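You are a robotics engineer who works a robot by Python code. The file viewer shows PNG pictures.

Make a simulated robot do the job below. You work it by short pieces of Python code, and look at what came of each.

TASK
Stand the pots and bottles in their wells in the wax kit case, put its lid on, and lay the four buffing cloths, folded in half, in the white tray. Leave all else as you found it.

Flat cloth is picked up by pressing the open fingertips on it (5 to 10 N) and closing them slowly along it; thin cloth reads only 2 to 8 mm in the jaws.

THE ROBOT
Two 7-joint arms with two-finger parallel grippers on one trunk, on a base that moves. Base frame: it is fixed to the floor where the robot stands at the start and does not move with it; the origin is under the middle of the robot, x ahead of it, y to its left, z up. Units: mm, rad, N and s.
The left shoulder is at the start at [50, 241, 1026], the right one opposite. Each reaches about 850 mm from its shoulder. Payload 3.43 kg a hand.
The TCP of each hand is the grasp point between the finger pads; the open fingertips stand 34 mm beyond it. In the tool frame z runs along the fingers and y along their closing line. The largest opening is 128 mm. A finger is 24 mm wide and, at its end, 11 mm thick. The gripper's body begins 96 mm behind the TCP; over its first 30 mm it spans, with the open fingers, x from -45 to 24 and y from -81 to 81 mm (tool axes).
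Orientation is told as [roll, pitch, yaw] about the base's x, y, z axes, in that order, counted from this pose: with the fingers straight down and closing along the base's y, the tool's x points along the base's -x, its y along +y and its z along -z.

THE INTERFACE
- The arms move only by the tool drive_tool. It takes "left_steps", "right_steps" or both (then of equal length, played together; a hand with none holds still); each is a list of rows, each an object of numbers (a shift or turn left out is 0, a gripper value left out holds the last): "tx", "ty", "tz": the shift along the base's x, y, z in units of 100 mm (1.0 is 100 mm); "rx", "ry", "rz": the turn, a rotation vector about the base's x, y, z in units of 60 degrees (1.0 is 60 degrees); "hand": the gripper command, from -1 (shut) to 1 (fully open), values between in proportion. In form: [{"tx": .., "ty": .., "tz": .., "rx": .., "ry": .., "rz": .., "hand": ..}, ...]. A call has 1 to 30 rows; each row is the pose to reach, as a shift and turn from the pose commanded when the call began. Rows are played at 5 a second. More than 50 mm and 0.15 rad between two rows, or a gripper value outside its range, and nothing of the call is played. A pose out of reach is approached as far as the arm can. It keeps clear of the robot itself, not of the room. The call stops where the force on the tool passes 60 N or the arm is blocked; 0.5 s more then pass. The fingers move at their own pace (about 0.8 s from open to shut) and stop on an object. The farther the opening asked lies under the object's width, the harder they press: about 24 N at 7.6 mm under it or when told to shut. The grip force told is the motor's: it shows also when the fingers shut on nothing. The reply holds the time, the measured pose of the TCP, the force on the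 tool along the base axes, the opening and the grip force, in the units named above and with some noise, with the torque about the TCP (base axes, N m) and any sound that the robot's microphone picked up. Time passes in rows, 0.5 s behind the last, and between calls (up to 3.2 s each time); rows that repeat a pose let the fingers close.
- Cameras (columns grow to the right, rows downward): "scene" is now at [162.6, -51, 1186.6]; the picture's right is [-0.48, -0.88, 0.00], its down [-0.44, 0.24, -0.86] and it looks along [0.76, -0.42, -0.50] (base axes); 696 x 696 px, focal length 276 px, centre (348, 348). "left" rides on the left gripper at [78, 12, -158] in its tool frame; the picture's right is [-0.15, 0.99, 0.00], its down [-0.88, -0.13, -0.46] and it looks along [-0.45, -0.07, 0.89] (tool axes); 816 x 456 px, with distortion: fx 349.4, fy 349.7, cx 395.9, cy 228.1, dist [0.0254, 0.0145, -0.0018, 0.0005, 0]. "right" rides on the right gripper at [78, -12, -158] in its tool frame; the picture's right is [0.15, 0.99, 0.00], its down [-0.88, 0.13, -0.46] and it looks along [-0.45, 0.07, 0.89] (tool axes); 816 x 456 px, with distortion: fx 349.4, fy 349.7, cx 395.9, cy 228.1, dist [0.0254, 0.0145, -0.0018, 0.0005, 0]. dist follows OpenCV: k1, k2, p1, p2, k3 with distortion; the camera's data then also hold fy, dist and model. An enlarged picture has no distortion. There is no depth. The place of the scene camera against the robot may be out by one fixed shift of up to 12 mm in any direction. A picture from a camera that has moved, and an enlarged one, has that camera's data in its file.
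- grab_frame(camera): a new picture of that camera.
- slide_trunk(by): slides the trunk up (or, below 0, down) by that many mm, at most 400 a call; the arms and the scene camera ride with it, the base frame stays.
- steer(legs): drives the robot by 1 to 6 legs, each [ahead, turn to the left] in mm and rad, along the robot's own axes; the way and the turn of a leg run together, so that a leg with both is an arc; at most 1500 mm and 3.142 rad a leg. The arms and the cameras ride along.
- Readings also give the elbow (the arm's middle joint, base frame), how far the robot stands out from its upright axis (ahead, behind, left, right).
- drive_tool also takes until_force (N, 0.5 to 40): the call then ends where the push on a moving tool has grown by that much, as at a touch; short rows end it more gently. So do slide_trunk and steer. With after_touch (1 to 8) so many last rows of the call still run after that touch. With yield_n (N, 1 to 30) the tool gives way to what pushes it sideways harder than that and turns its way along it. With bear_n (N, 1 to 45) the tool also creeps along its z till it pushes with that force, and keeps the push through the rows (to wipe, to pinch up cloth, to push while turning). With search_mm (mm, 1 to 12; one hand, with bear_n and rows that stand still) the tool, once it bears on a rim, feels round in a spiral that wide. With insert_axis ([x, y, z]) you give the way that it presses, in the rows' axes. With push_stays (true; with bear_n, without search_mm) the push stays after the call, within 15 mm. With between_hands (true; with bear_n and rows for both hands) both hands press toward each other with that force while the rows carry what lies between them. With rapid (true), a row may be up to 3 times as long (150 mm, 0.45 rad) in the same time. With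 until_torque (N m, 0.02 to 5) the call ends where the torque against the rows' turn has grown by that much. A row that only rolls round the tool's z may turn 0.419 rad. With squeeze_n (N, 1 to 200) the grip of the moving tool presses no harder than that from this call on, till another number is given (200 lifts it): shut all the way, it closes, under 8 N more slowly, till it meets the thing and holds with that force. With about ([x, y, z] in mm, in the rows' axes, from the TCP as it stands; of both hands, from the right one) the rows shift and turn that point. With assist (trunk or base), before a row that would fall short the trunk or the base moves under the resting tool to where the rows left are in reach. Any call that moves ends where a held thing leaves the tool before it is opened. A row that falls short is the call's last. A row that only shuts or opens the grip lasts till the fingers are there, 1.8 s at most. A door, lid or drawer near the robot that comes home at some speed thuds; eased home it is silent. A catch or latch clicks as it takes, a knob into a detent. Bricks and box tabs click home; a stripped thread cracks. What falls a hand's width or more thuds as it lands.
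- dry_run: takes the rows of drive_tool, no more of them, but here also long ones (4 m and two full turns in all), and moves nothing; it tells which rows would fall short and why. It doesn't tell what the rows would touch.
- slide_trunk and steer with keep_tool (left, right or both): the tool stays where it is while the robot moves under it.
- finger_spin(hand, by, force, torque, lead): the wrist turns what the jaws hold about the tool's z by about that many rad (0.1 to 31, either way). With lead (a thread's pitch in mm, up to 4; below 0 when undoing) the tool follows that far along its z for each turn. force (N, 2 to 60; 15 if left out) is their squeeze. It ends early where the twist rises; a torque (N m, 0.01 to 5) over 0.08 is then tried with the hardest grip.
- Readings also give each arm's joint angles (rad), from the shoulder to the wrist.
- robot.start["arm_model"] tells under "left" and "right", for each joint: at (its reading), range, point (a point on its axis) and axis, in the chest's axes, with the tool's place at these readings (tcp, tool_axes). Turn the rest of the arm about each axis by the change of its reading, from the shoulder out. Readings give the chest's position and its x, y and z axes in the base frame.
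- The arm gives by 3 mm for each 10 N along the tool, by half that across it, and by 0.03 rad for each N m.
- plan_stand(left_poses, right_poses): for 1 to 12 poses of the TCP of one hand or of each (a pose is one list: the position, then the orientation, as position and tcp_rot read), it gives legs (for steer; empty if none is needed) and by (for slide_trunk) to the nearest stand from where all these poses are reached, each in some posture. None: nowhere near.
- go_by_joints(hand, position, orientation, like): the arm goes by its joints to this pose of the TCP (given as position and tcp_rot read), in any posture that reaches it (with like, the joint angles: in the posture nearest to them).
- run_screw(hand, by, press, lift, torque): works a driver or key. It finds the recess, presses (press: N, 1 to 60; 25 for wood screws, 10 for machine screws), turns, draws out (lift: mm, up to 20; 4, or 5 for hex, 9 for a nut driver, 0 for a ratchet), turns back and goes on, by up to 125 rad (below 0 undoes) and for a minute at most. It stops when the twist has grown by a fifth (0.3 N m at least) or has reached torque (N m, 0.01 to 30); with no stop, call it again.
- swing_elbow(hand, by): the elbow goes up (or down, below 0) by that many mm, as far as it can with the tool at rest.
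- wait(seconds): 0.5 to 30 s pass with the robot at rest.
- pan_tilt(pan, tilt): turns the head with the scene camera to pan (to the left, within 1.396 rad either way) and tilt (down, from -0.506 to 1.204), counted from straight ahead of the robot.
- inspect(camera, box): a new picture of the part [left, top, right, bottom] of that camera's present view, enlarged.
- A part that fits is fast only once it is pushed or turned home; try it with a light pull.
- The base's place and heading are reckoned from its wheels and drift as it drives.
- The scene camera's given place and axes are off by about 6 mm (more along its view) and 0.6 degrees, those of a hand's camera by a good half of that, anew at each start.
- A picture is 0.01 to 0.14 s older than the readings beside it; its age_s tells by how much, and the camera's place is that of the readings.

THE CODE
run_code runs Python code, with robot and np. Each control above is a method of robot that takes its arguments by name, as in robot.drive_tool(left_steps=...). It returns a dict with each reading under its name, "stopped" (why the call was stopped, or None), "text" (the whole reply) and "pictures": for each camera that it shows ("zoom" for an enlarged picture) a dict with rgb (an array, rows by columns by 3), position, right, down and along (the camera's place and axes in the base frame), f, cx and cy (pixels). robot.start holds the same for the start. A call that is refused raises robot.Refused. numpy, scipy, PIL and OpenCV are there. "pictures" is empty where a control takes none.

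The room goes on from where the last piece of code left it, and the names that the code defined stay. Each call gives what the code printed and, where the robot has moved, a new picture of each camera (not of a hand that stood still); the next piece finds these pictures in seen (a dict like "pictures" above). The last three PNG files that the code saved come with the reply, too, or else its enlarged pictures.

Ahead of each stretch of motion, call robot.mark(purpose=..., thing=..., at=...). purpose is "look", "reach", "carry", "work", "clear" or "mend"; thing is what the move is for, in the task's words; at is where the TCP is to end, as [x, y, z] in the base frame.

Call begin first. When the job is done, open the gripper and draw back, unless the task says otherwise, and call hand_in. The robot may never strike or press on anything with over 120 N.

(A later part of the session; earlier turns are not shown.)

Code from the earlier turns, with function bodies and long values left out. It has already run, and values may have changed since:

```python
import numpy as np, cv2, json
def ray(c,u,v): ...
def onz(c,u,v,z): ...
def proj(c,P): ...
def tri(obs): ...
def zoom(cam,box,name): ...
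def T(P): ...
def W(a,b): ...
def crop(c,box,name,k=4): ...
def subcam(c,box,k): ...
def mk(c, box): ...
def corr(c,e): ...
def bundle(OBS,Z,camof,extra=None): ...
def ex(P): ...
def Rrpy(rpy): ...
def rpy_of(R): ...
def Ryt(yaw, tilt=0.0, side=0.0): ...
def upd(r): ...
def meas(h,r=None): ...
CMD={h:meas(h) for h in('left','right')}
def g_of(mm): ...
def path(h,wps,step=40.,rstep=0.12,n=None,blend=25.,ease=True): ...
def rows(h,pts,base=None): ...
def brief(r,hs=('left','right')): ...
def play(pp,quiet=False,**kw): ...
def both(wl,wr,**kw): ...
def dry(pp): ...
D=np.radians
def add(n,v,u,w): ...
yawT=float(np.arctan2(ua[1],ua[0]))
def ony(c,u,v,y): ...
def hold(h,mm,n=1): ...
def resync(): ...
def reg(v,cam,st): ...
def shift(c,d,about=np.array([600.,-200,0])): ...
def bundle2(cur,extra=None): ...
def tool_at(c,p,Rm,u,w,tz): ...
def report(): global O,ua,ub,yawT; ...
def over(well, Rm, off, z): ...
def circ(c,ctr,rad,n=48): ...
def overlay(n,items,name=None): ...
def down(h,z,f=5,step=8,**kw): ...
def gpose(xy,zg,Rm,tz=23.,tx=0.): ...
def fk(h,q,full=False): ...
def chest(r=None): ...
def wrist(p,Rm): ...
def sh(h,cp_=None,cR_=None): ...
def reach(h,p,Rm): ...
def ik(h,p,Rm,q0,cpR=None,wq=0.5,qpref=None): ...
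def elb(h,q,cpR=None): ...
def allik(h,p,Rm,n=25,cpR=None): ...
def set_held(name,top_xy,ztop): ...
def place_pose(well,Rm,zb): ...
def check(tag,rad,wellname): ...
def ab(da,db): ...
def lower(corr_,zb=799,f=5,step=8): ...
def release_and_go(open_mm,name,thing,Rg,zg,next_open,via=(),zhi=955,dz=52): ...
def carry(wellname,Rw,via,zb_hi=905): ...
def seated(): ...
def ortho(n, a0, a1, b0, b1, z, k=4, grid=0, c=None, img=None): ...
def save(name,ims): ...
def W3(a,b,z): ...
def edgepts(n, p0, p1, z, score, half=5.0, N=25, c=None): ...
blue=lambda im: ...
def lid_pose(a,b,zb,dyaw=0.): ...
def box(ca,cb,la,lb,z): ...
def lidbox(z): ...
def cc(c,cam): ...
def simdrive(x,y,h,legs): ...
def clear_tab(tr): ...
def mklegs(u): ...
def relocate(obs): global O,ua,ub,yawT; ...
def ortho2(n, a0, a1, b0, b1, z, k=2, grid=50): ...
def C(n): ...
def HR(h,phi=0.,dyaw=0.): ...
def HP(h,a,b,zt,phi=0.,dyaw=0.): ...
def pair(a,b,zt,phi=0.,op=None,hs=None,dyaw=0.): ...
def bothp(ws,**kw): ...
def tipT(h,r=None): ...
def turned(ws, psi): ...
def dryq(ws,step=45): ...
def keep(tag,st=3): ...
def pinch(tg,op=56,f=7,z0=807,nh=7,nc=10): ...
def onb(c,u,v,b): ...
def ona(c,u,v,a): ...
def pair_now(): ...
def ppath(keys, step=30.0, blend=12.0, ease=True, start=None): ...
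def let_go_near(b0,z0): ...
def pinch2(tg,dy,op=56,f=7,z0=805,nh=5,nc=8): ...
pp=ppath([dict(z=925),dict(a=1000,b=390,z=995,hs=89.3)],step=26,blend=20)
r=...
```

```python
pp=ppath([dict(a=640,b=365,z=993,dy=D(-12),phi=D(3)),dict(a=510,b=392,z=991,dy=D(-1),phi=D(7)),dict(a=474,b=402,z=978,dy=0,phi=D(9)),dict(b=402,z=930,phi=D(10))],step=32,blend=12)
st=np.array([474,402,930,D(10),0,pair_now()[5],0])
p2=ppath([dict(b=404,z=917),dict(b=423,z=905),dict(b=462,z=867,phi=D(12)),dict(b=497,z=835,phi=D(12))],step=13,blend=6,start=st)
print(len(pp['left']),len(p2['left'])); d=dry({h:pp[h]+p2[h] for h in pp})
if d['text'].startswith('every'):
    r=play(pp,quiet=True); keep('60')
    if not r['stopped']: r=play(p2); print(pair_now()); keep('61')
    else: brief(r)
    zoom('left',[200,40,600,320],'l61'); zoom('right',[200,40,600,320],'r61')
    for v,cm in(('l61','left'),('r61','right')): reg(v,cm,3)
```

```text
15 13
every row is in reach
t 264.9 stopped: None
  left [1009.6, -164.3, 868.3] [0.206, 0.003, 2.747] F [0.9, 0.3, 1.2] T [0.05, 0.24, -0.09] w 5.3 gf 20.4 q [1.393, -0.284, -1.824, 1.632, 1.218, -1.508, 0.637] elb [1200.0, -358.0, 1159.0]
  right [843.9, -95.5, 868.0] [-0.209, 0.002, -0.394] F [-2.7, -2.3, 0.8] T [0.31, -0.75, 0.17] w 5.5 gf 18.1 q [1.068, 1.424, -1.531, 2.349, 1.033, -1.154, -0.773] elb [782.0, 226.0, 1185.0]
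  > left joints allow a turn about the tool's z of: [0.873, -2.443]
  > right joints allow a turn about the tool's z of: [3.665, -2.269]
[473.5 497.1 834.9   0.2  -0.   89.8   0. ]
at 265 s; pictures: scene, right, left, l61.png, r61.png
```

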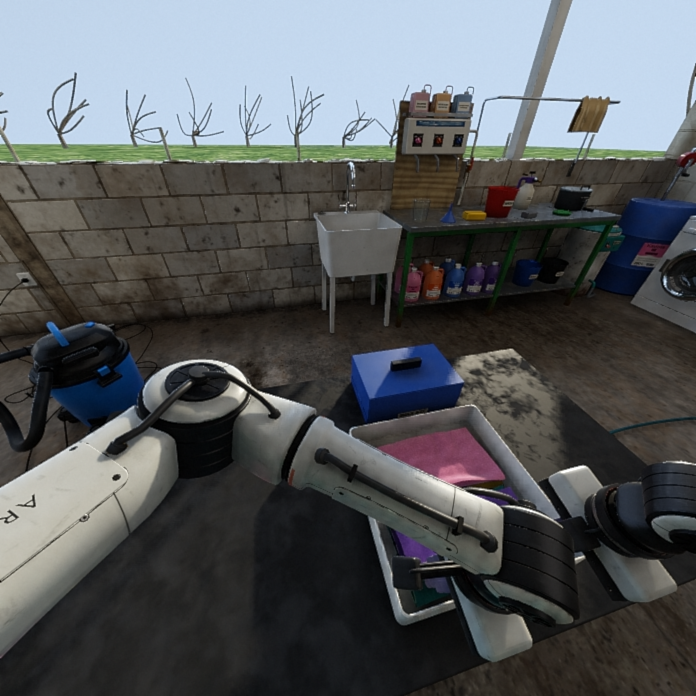

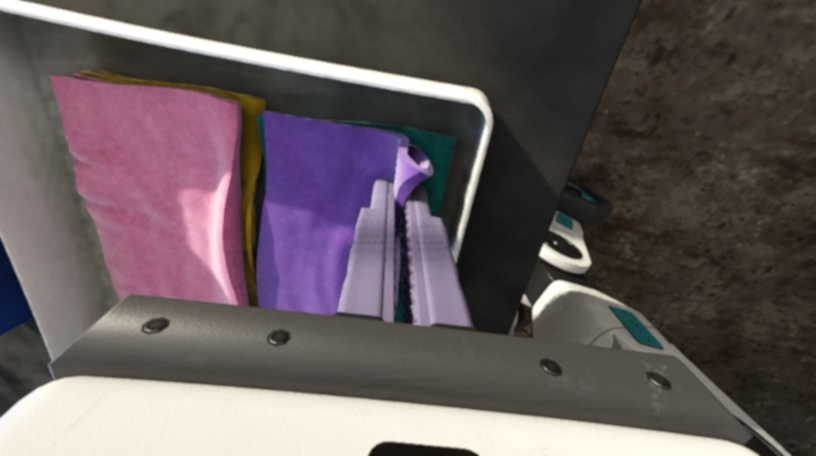

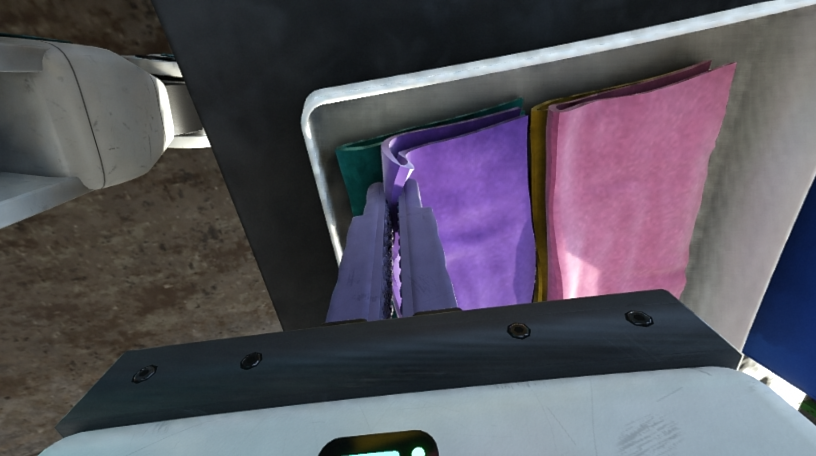

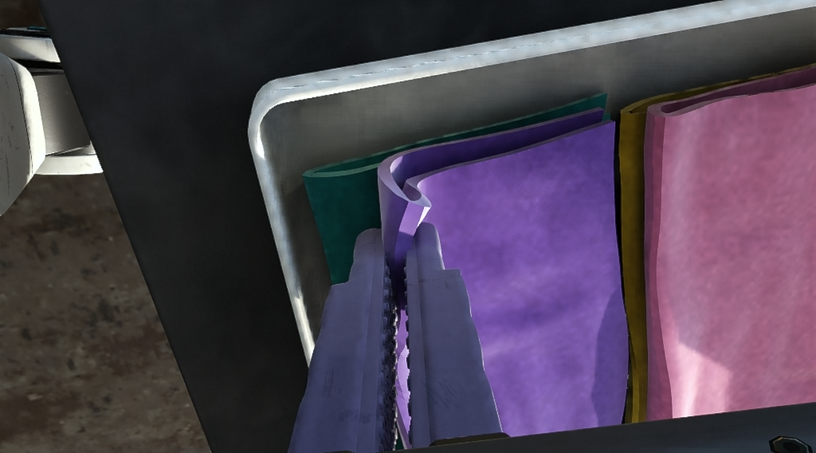

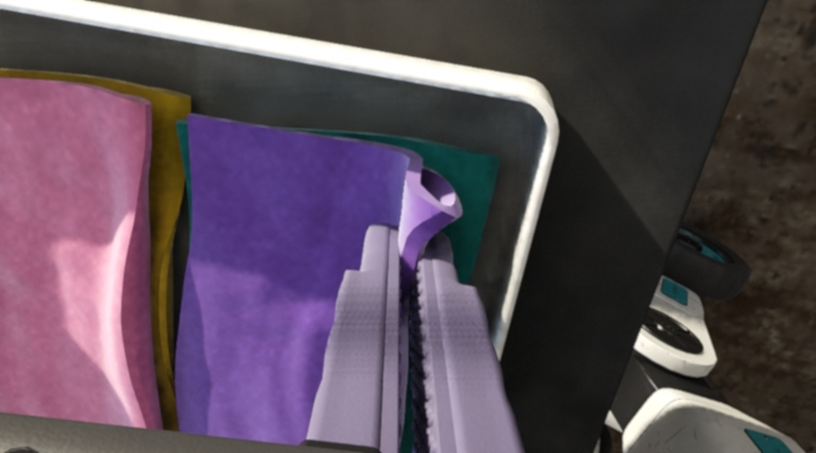

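```python
robot.mark(purpose='clear',thing='purple buffing cloth',at=[float(x) for x in HP('left',620,470,930)[0]])
hs=pair_now()[5]
pp=ppath([dict(b=497.5,z=836,op=13,phi=D(11)),dict(b=498.5,z=839,op=20,phi=D(9)),dict(b=503,z=850,phi=D(6)),dict(b=508,z=862,phi=D(3)),dict(b=519,z=874,phi=0)],step=5.5,blend=0,ease=False)
st=np.array([473.5,519,874,0,0,hs,20])
p2=ppath([dict(a=485,b=518,z=900),dict(a=530,b=470,z=935,op=60)],step=26,blend=10,start=st)
pp={h:pp[h]+p2[h] for h in pp}; d=dry(pp)
if d['text'].startswith('every'):
    r=play(pp); keep('62')
    save('o1',[ortho2('R62',310,640,220,560,826,1.6),ortho2('L62',310,640,220,560,826,1.6)])
    zoom('left',[240,60,640,330],'l62'); zoom('right',[140,0,580,320],'r62')
    for v,cm in(('l62','left'),('r62','right')): reg(v,cm,3)
```

```text
every row is in reach
t 268.4 stopped: None
  left [1048.9, -217.0, 969.5] [-0.002, -0.003, 2.751] F [1.4, 1.2, 0.5] T [-0.18, 0.33, 0.0] w 60.5 gf 0.0 q [1.494, 0.023, -1.548, 1.824, 1.503, -1.606, 0.463] elb [1262.0, -431.0, 1195.0]
  right [882.2, -148.1, 969.2] [0.0, 0.0, -0.396] F [-2.3, 0.1, -1.3] T [-0.36, -0.49, -0.05] w 59.8 gf 0.1 q [1.319, 1.091, -1.335, 2.236, 1.487, -1.651, -0.67] elb [755.0, 123.0, 1183.0]
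  > left joints allow a turn about the tool's z of: [3.316, -2.618]
  > right joints allow a turn about the tool's z of: [3.665, -2.269]
at 268 s; pictures: scene, right, left, o1.png, l62.png, r62.png
```

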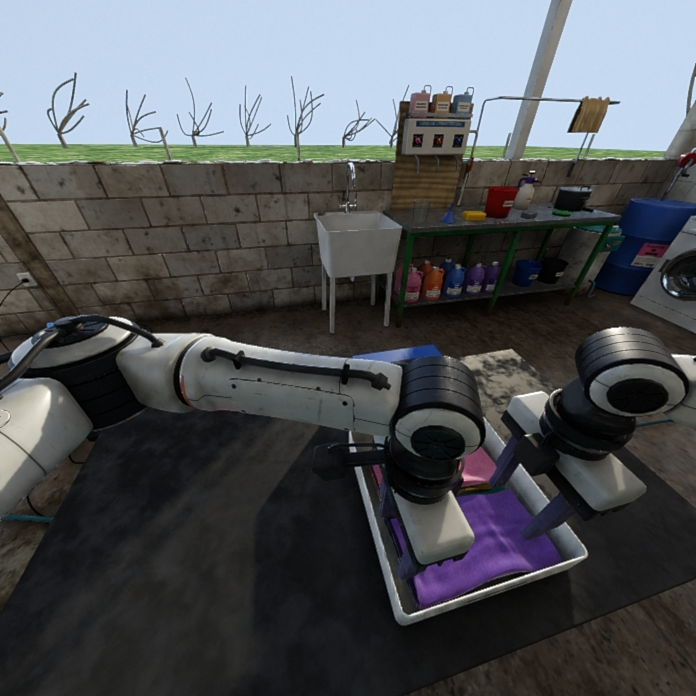

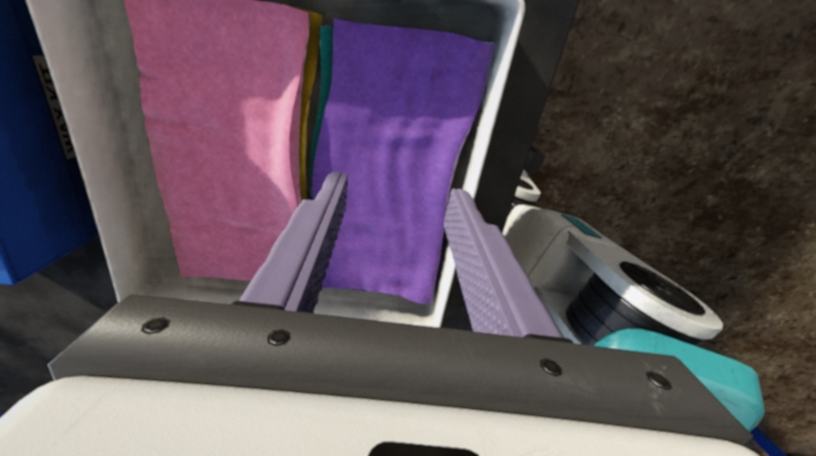

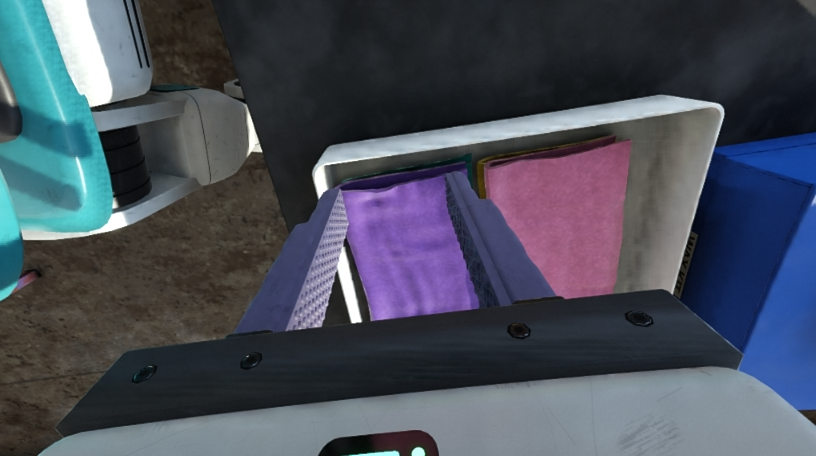

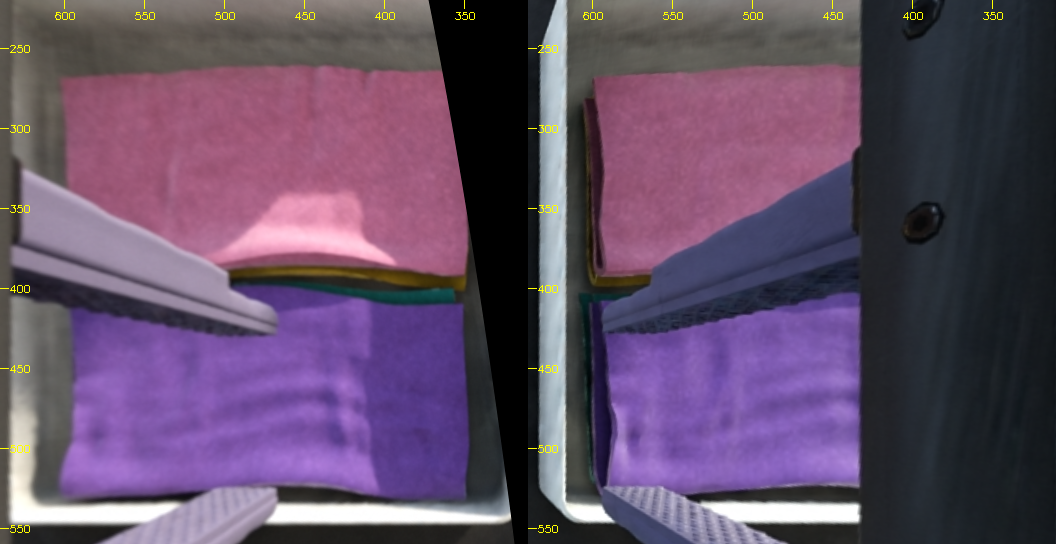

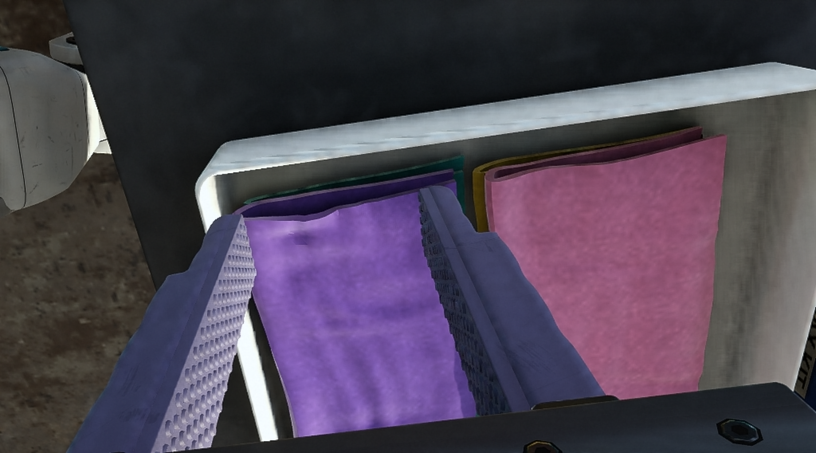

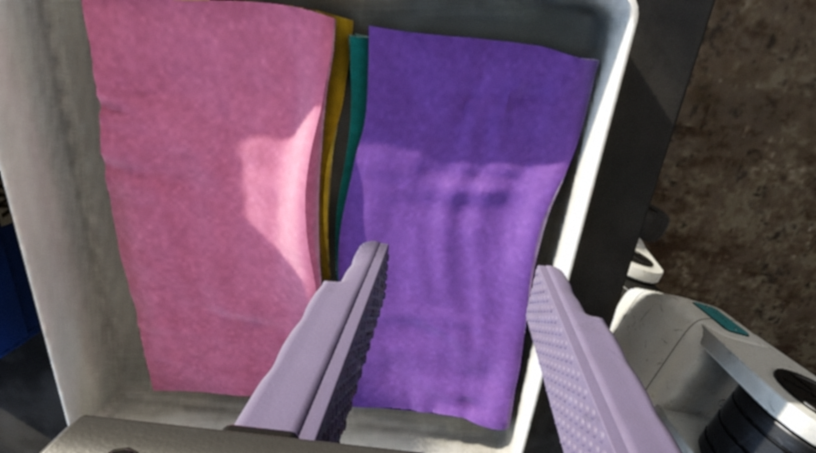

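```python
cp,cR=chest(); hd=float(np.arctan2(cR[1,0],cR[0,0]))
def rel(x,y,z): p_=cp+cR@np.array([x,y,0.]); return np.array([p_[0],p_[1],z])
robot.mark(purpose='clear',thing='white tray',at=[float(x) for x in rel(330,300,1090)])
resync()
pp=both([(CMD['left'][0]+[0,0,40]+cR@np.array([10,40.,0]),None,90),(rel(330,300,1090),Ryt(hd-D(80)),128)],[(CMD['right'][0]+[0,0,50]+cR@np.array([0,-25.,0]),None,90),(rel(290,-430,1090),Ryt(hd+D(80)),128)],blend=15)
d=dry(pp)
if d['text'].startswith('every'):
    r=play(pp); keep('63')
    zoom('scene',[320,335,610,635],'s63'); reg('s63','scene',3)
    zoom('scene',[345,335,475,435],'s63b'); reg('s63b','scene',3)
    save('o1',[ortho2('s63',300,650,200,560,826,1.6),ortho2('s63',300,650,200,560,860,1.6)])
    print('lid',[T(onz(C('s63b'),*proj(C('s63b'),W3(a,b,894))[0],894)).round(0).tolist() for a,b in[(570,187)]])
    overlay('s63b',[('l',box(449.7,106.7,240,160.6,894),(0,255,0))])
```

```text
every row is in reach
t 271.3 stopped: None
  left [1337.0, -449.3, 1089.6] [0.0, 0.003, 2.693] F [-0.6, 0.4, 0.8] T [-0.03, 0.18, 0.07] w 126.5 gf 0.1 q [1.611, 1.255, -1.208, 2.224, 1.833, -1.883, -0.382] elb [1621.0, -449.0, 1230.0]
  right [769.1, 11.2, 1089.7] [-0.004, -0.003, -0.789] F [-1.1, -0.8, 1.2] T [-0.03, -0.39, 0.03] w 126.7 gf 0.2 q [1.517, 1.693, -1.127, 2.159, 1.803, -1.885, -0.901] elb [822.0, 292.0, 1228.0]
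  > left joints allow a turn about the tool's z of: [2.618, -3.316]
  > right joints allow a turn about the tool's z of: [3.84, -2.094]
lid [[570.0, 187.0]]
at 271 s; pictures: scene, right, left, s63.png, o1.png, s63b.png
```

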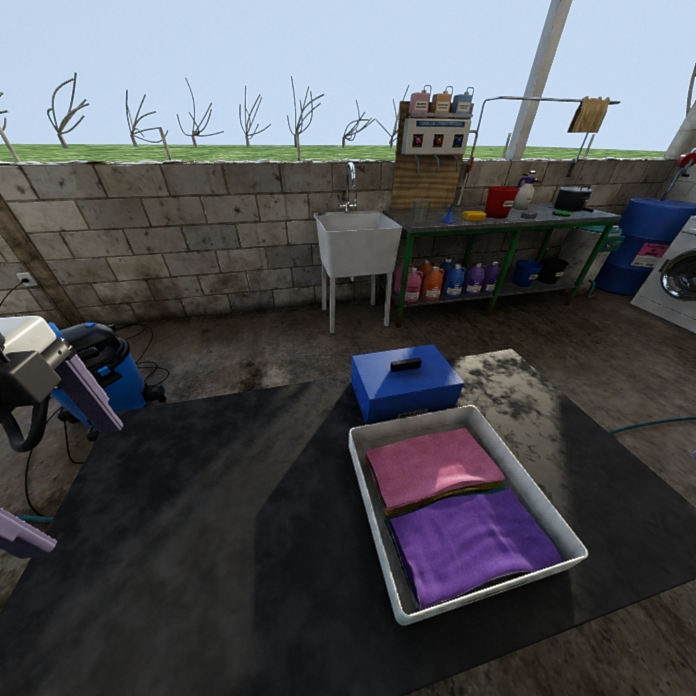

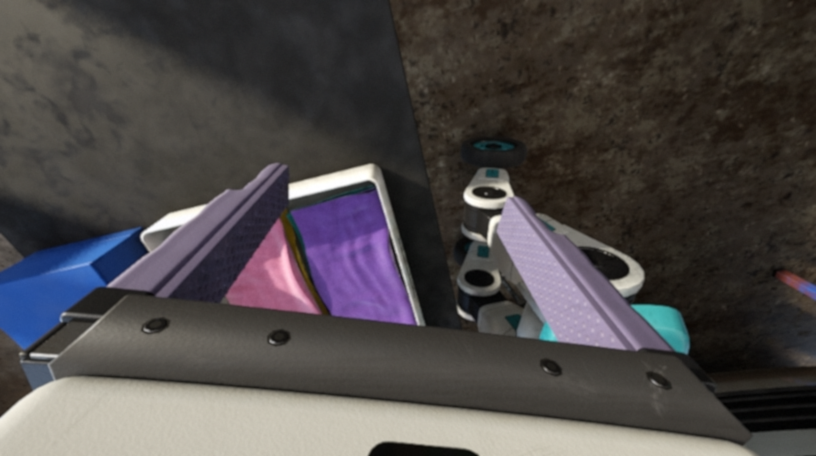

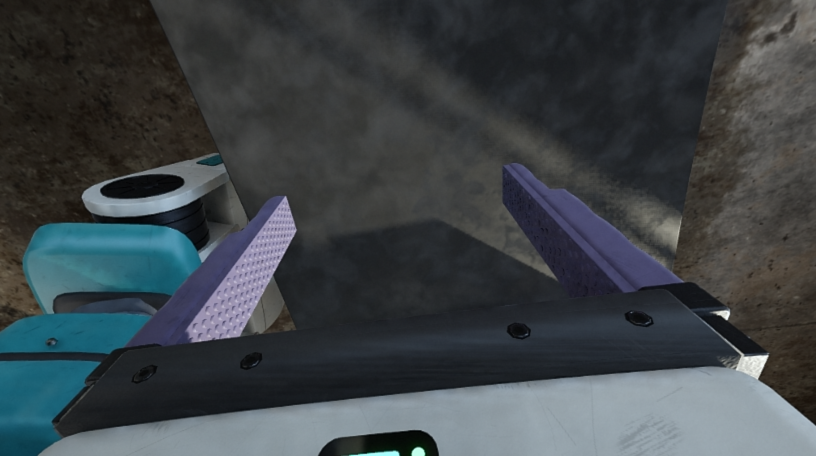

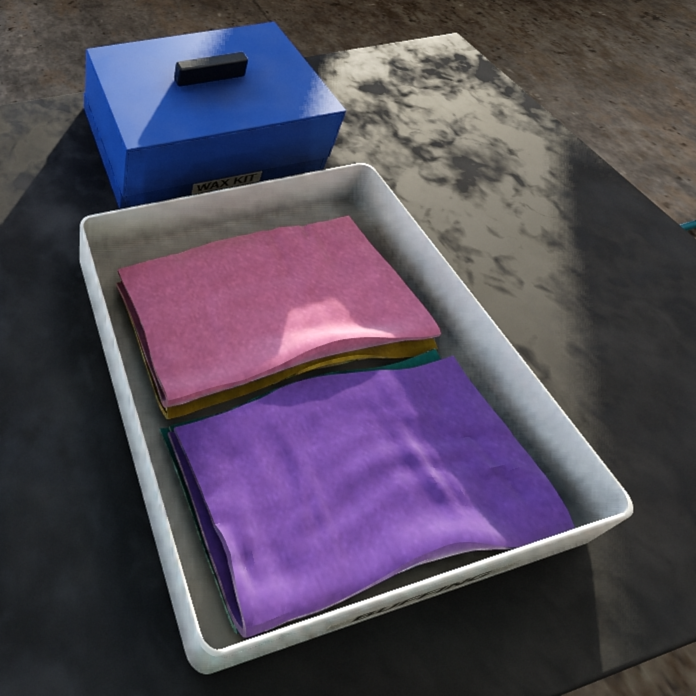

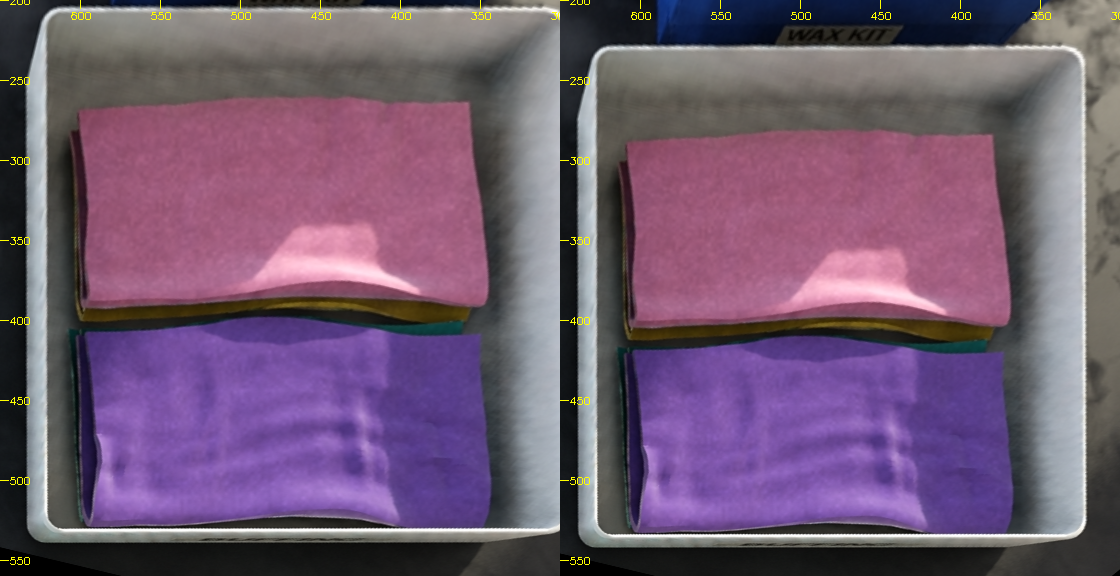

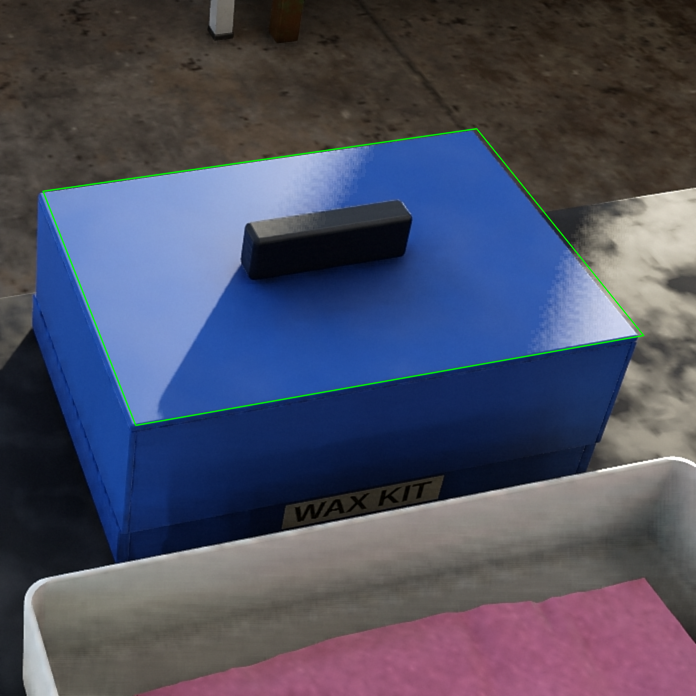

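Request:
hand_in()

```text
Handed in.
```

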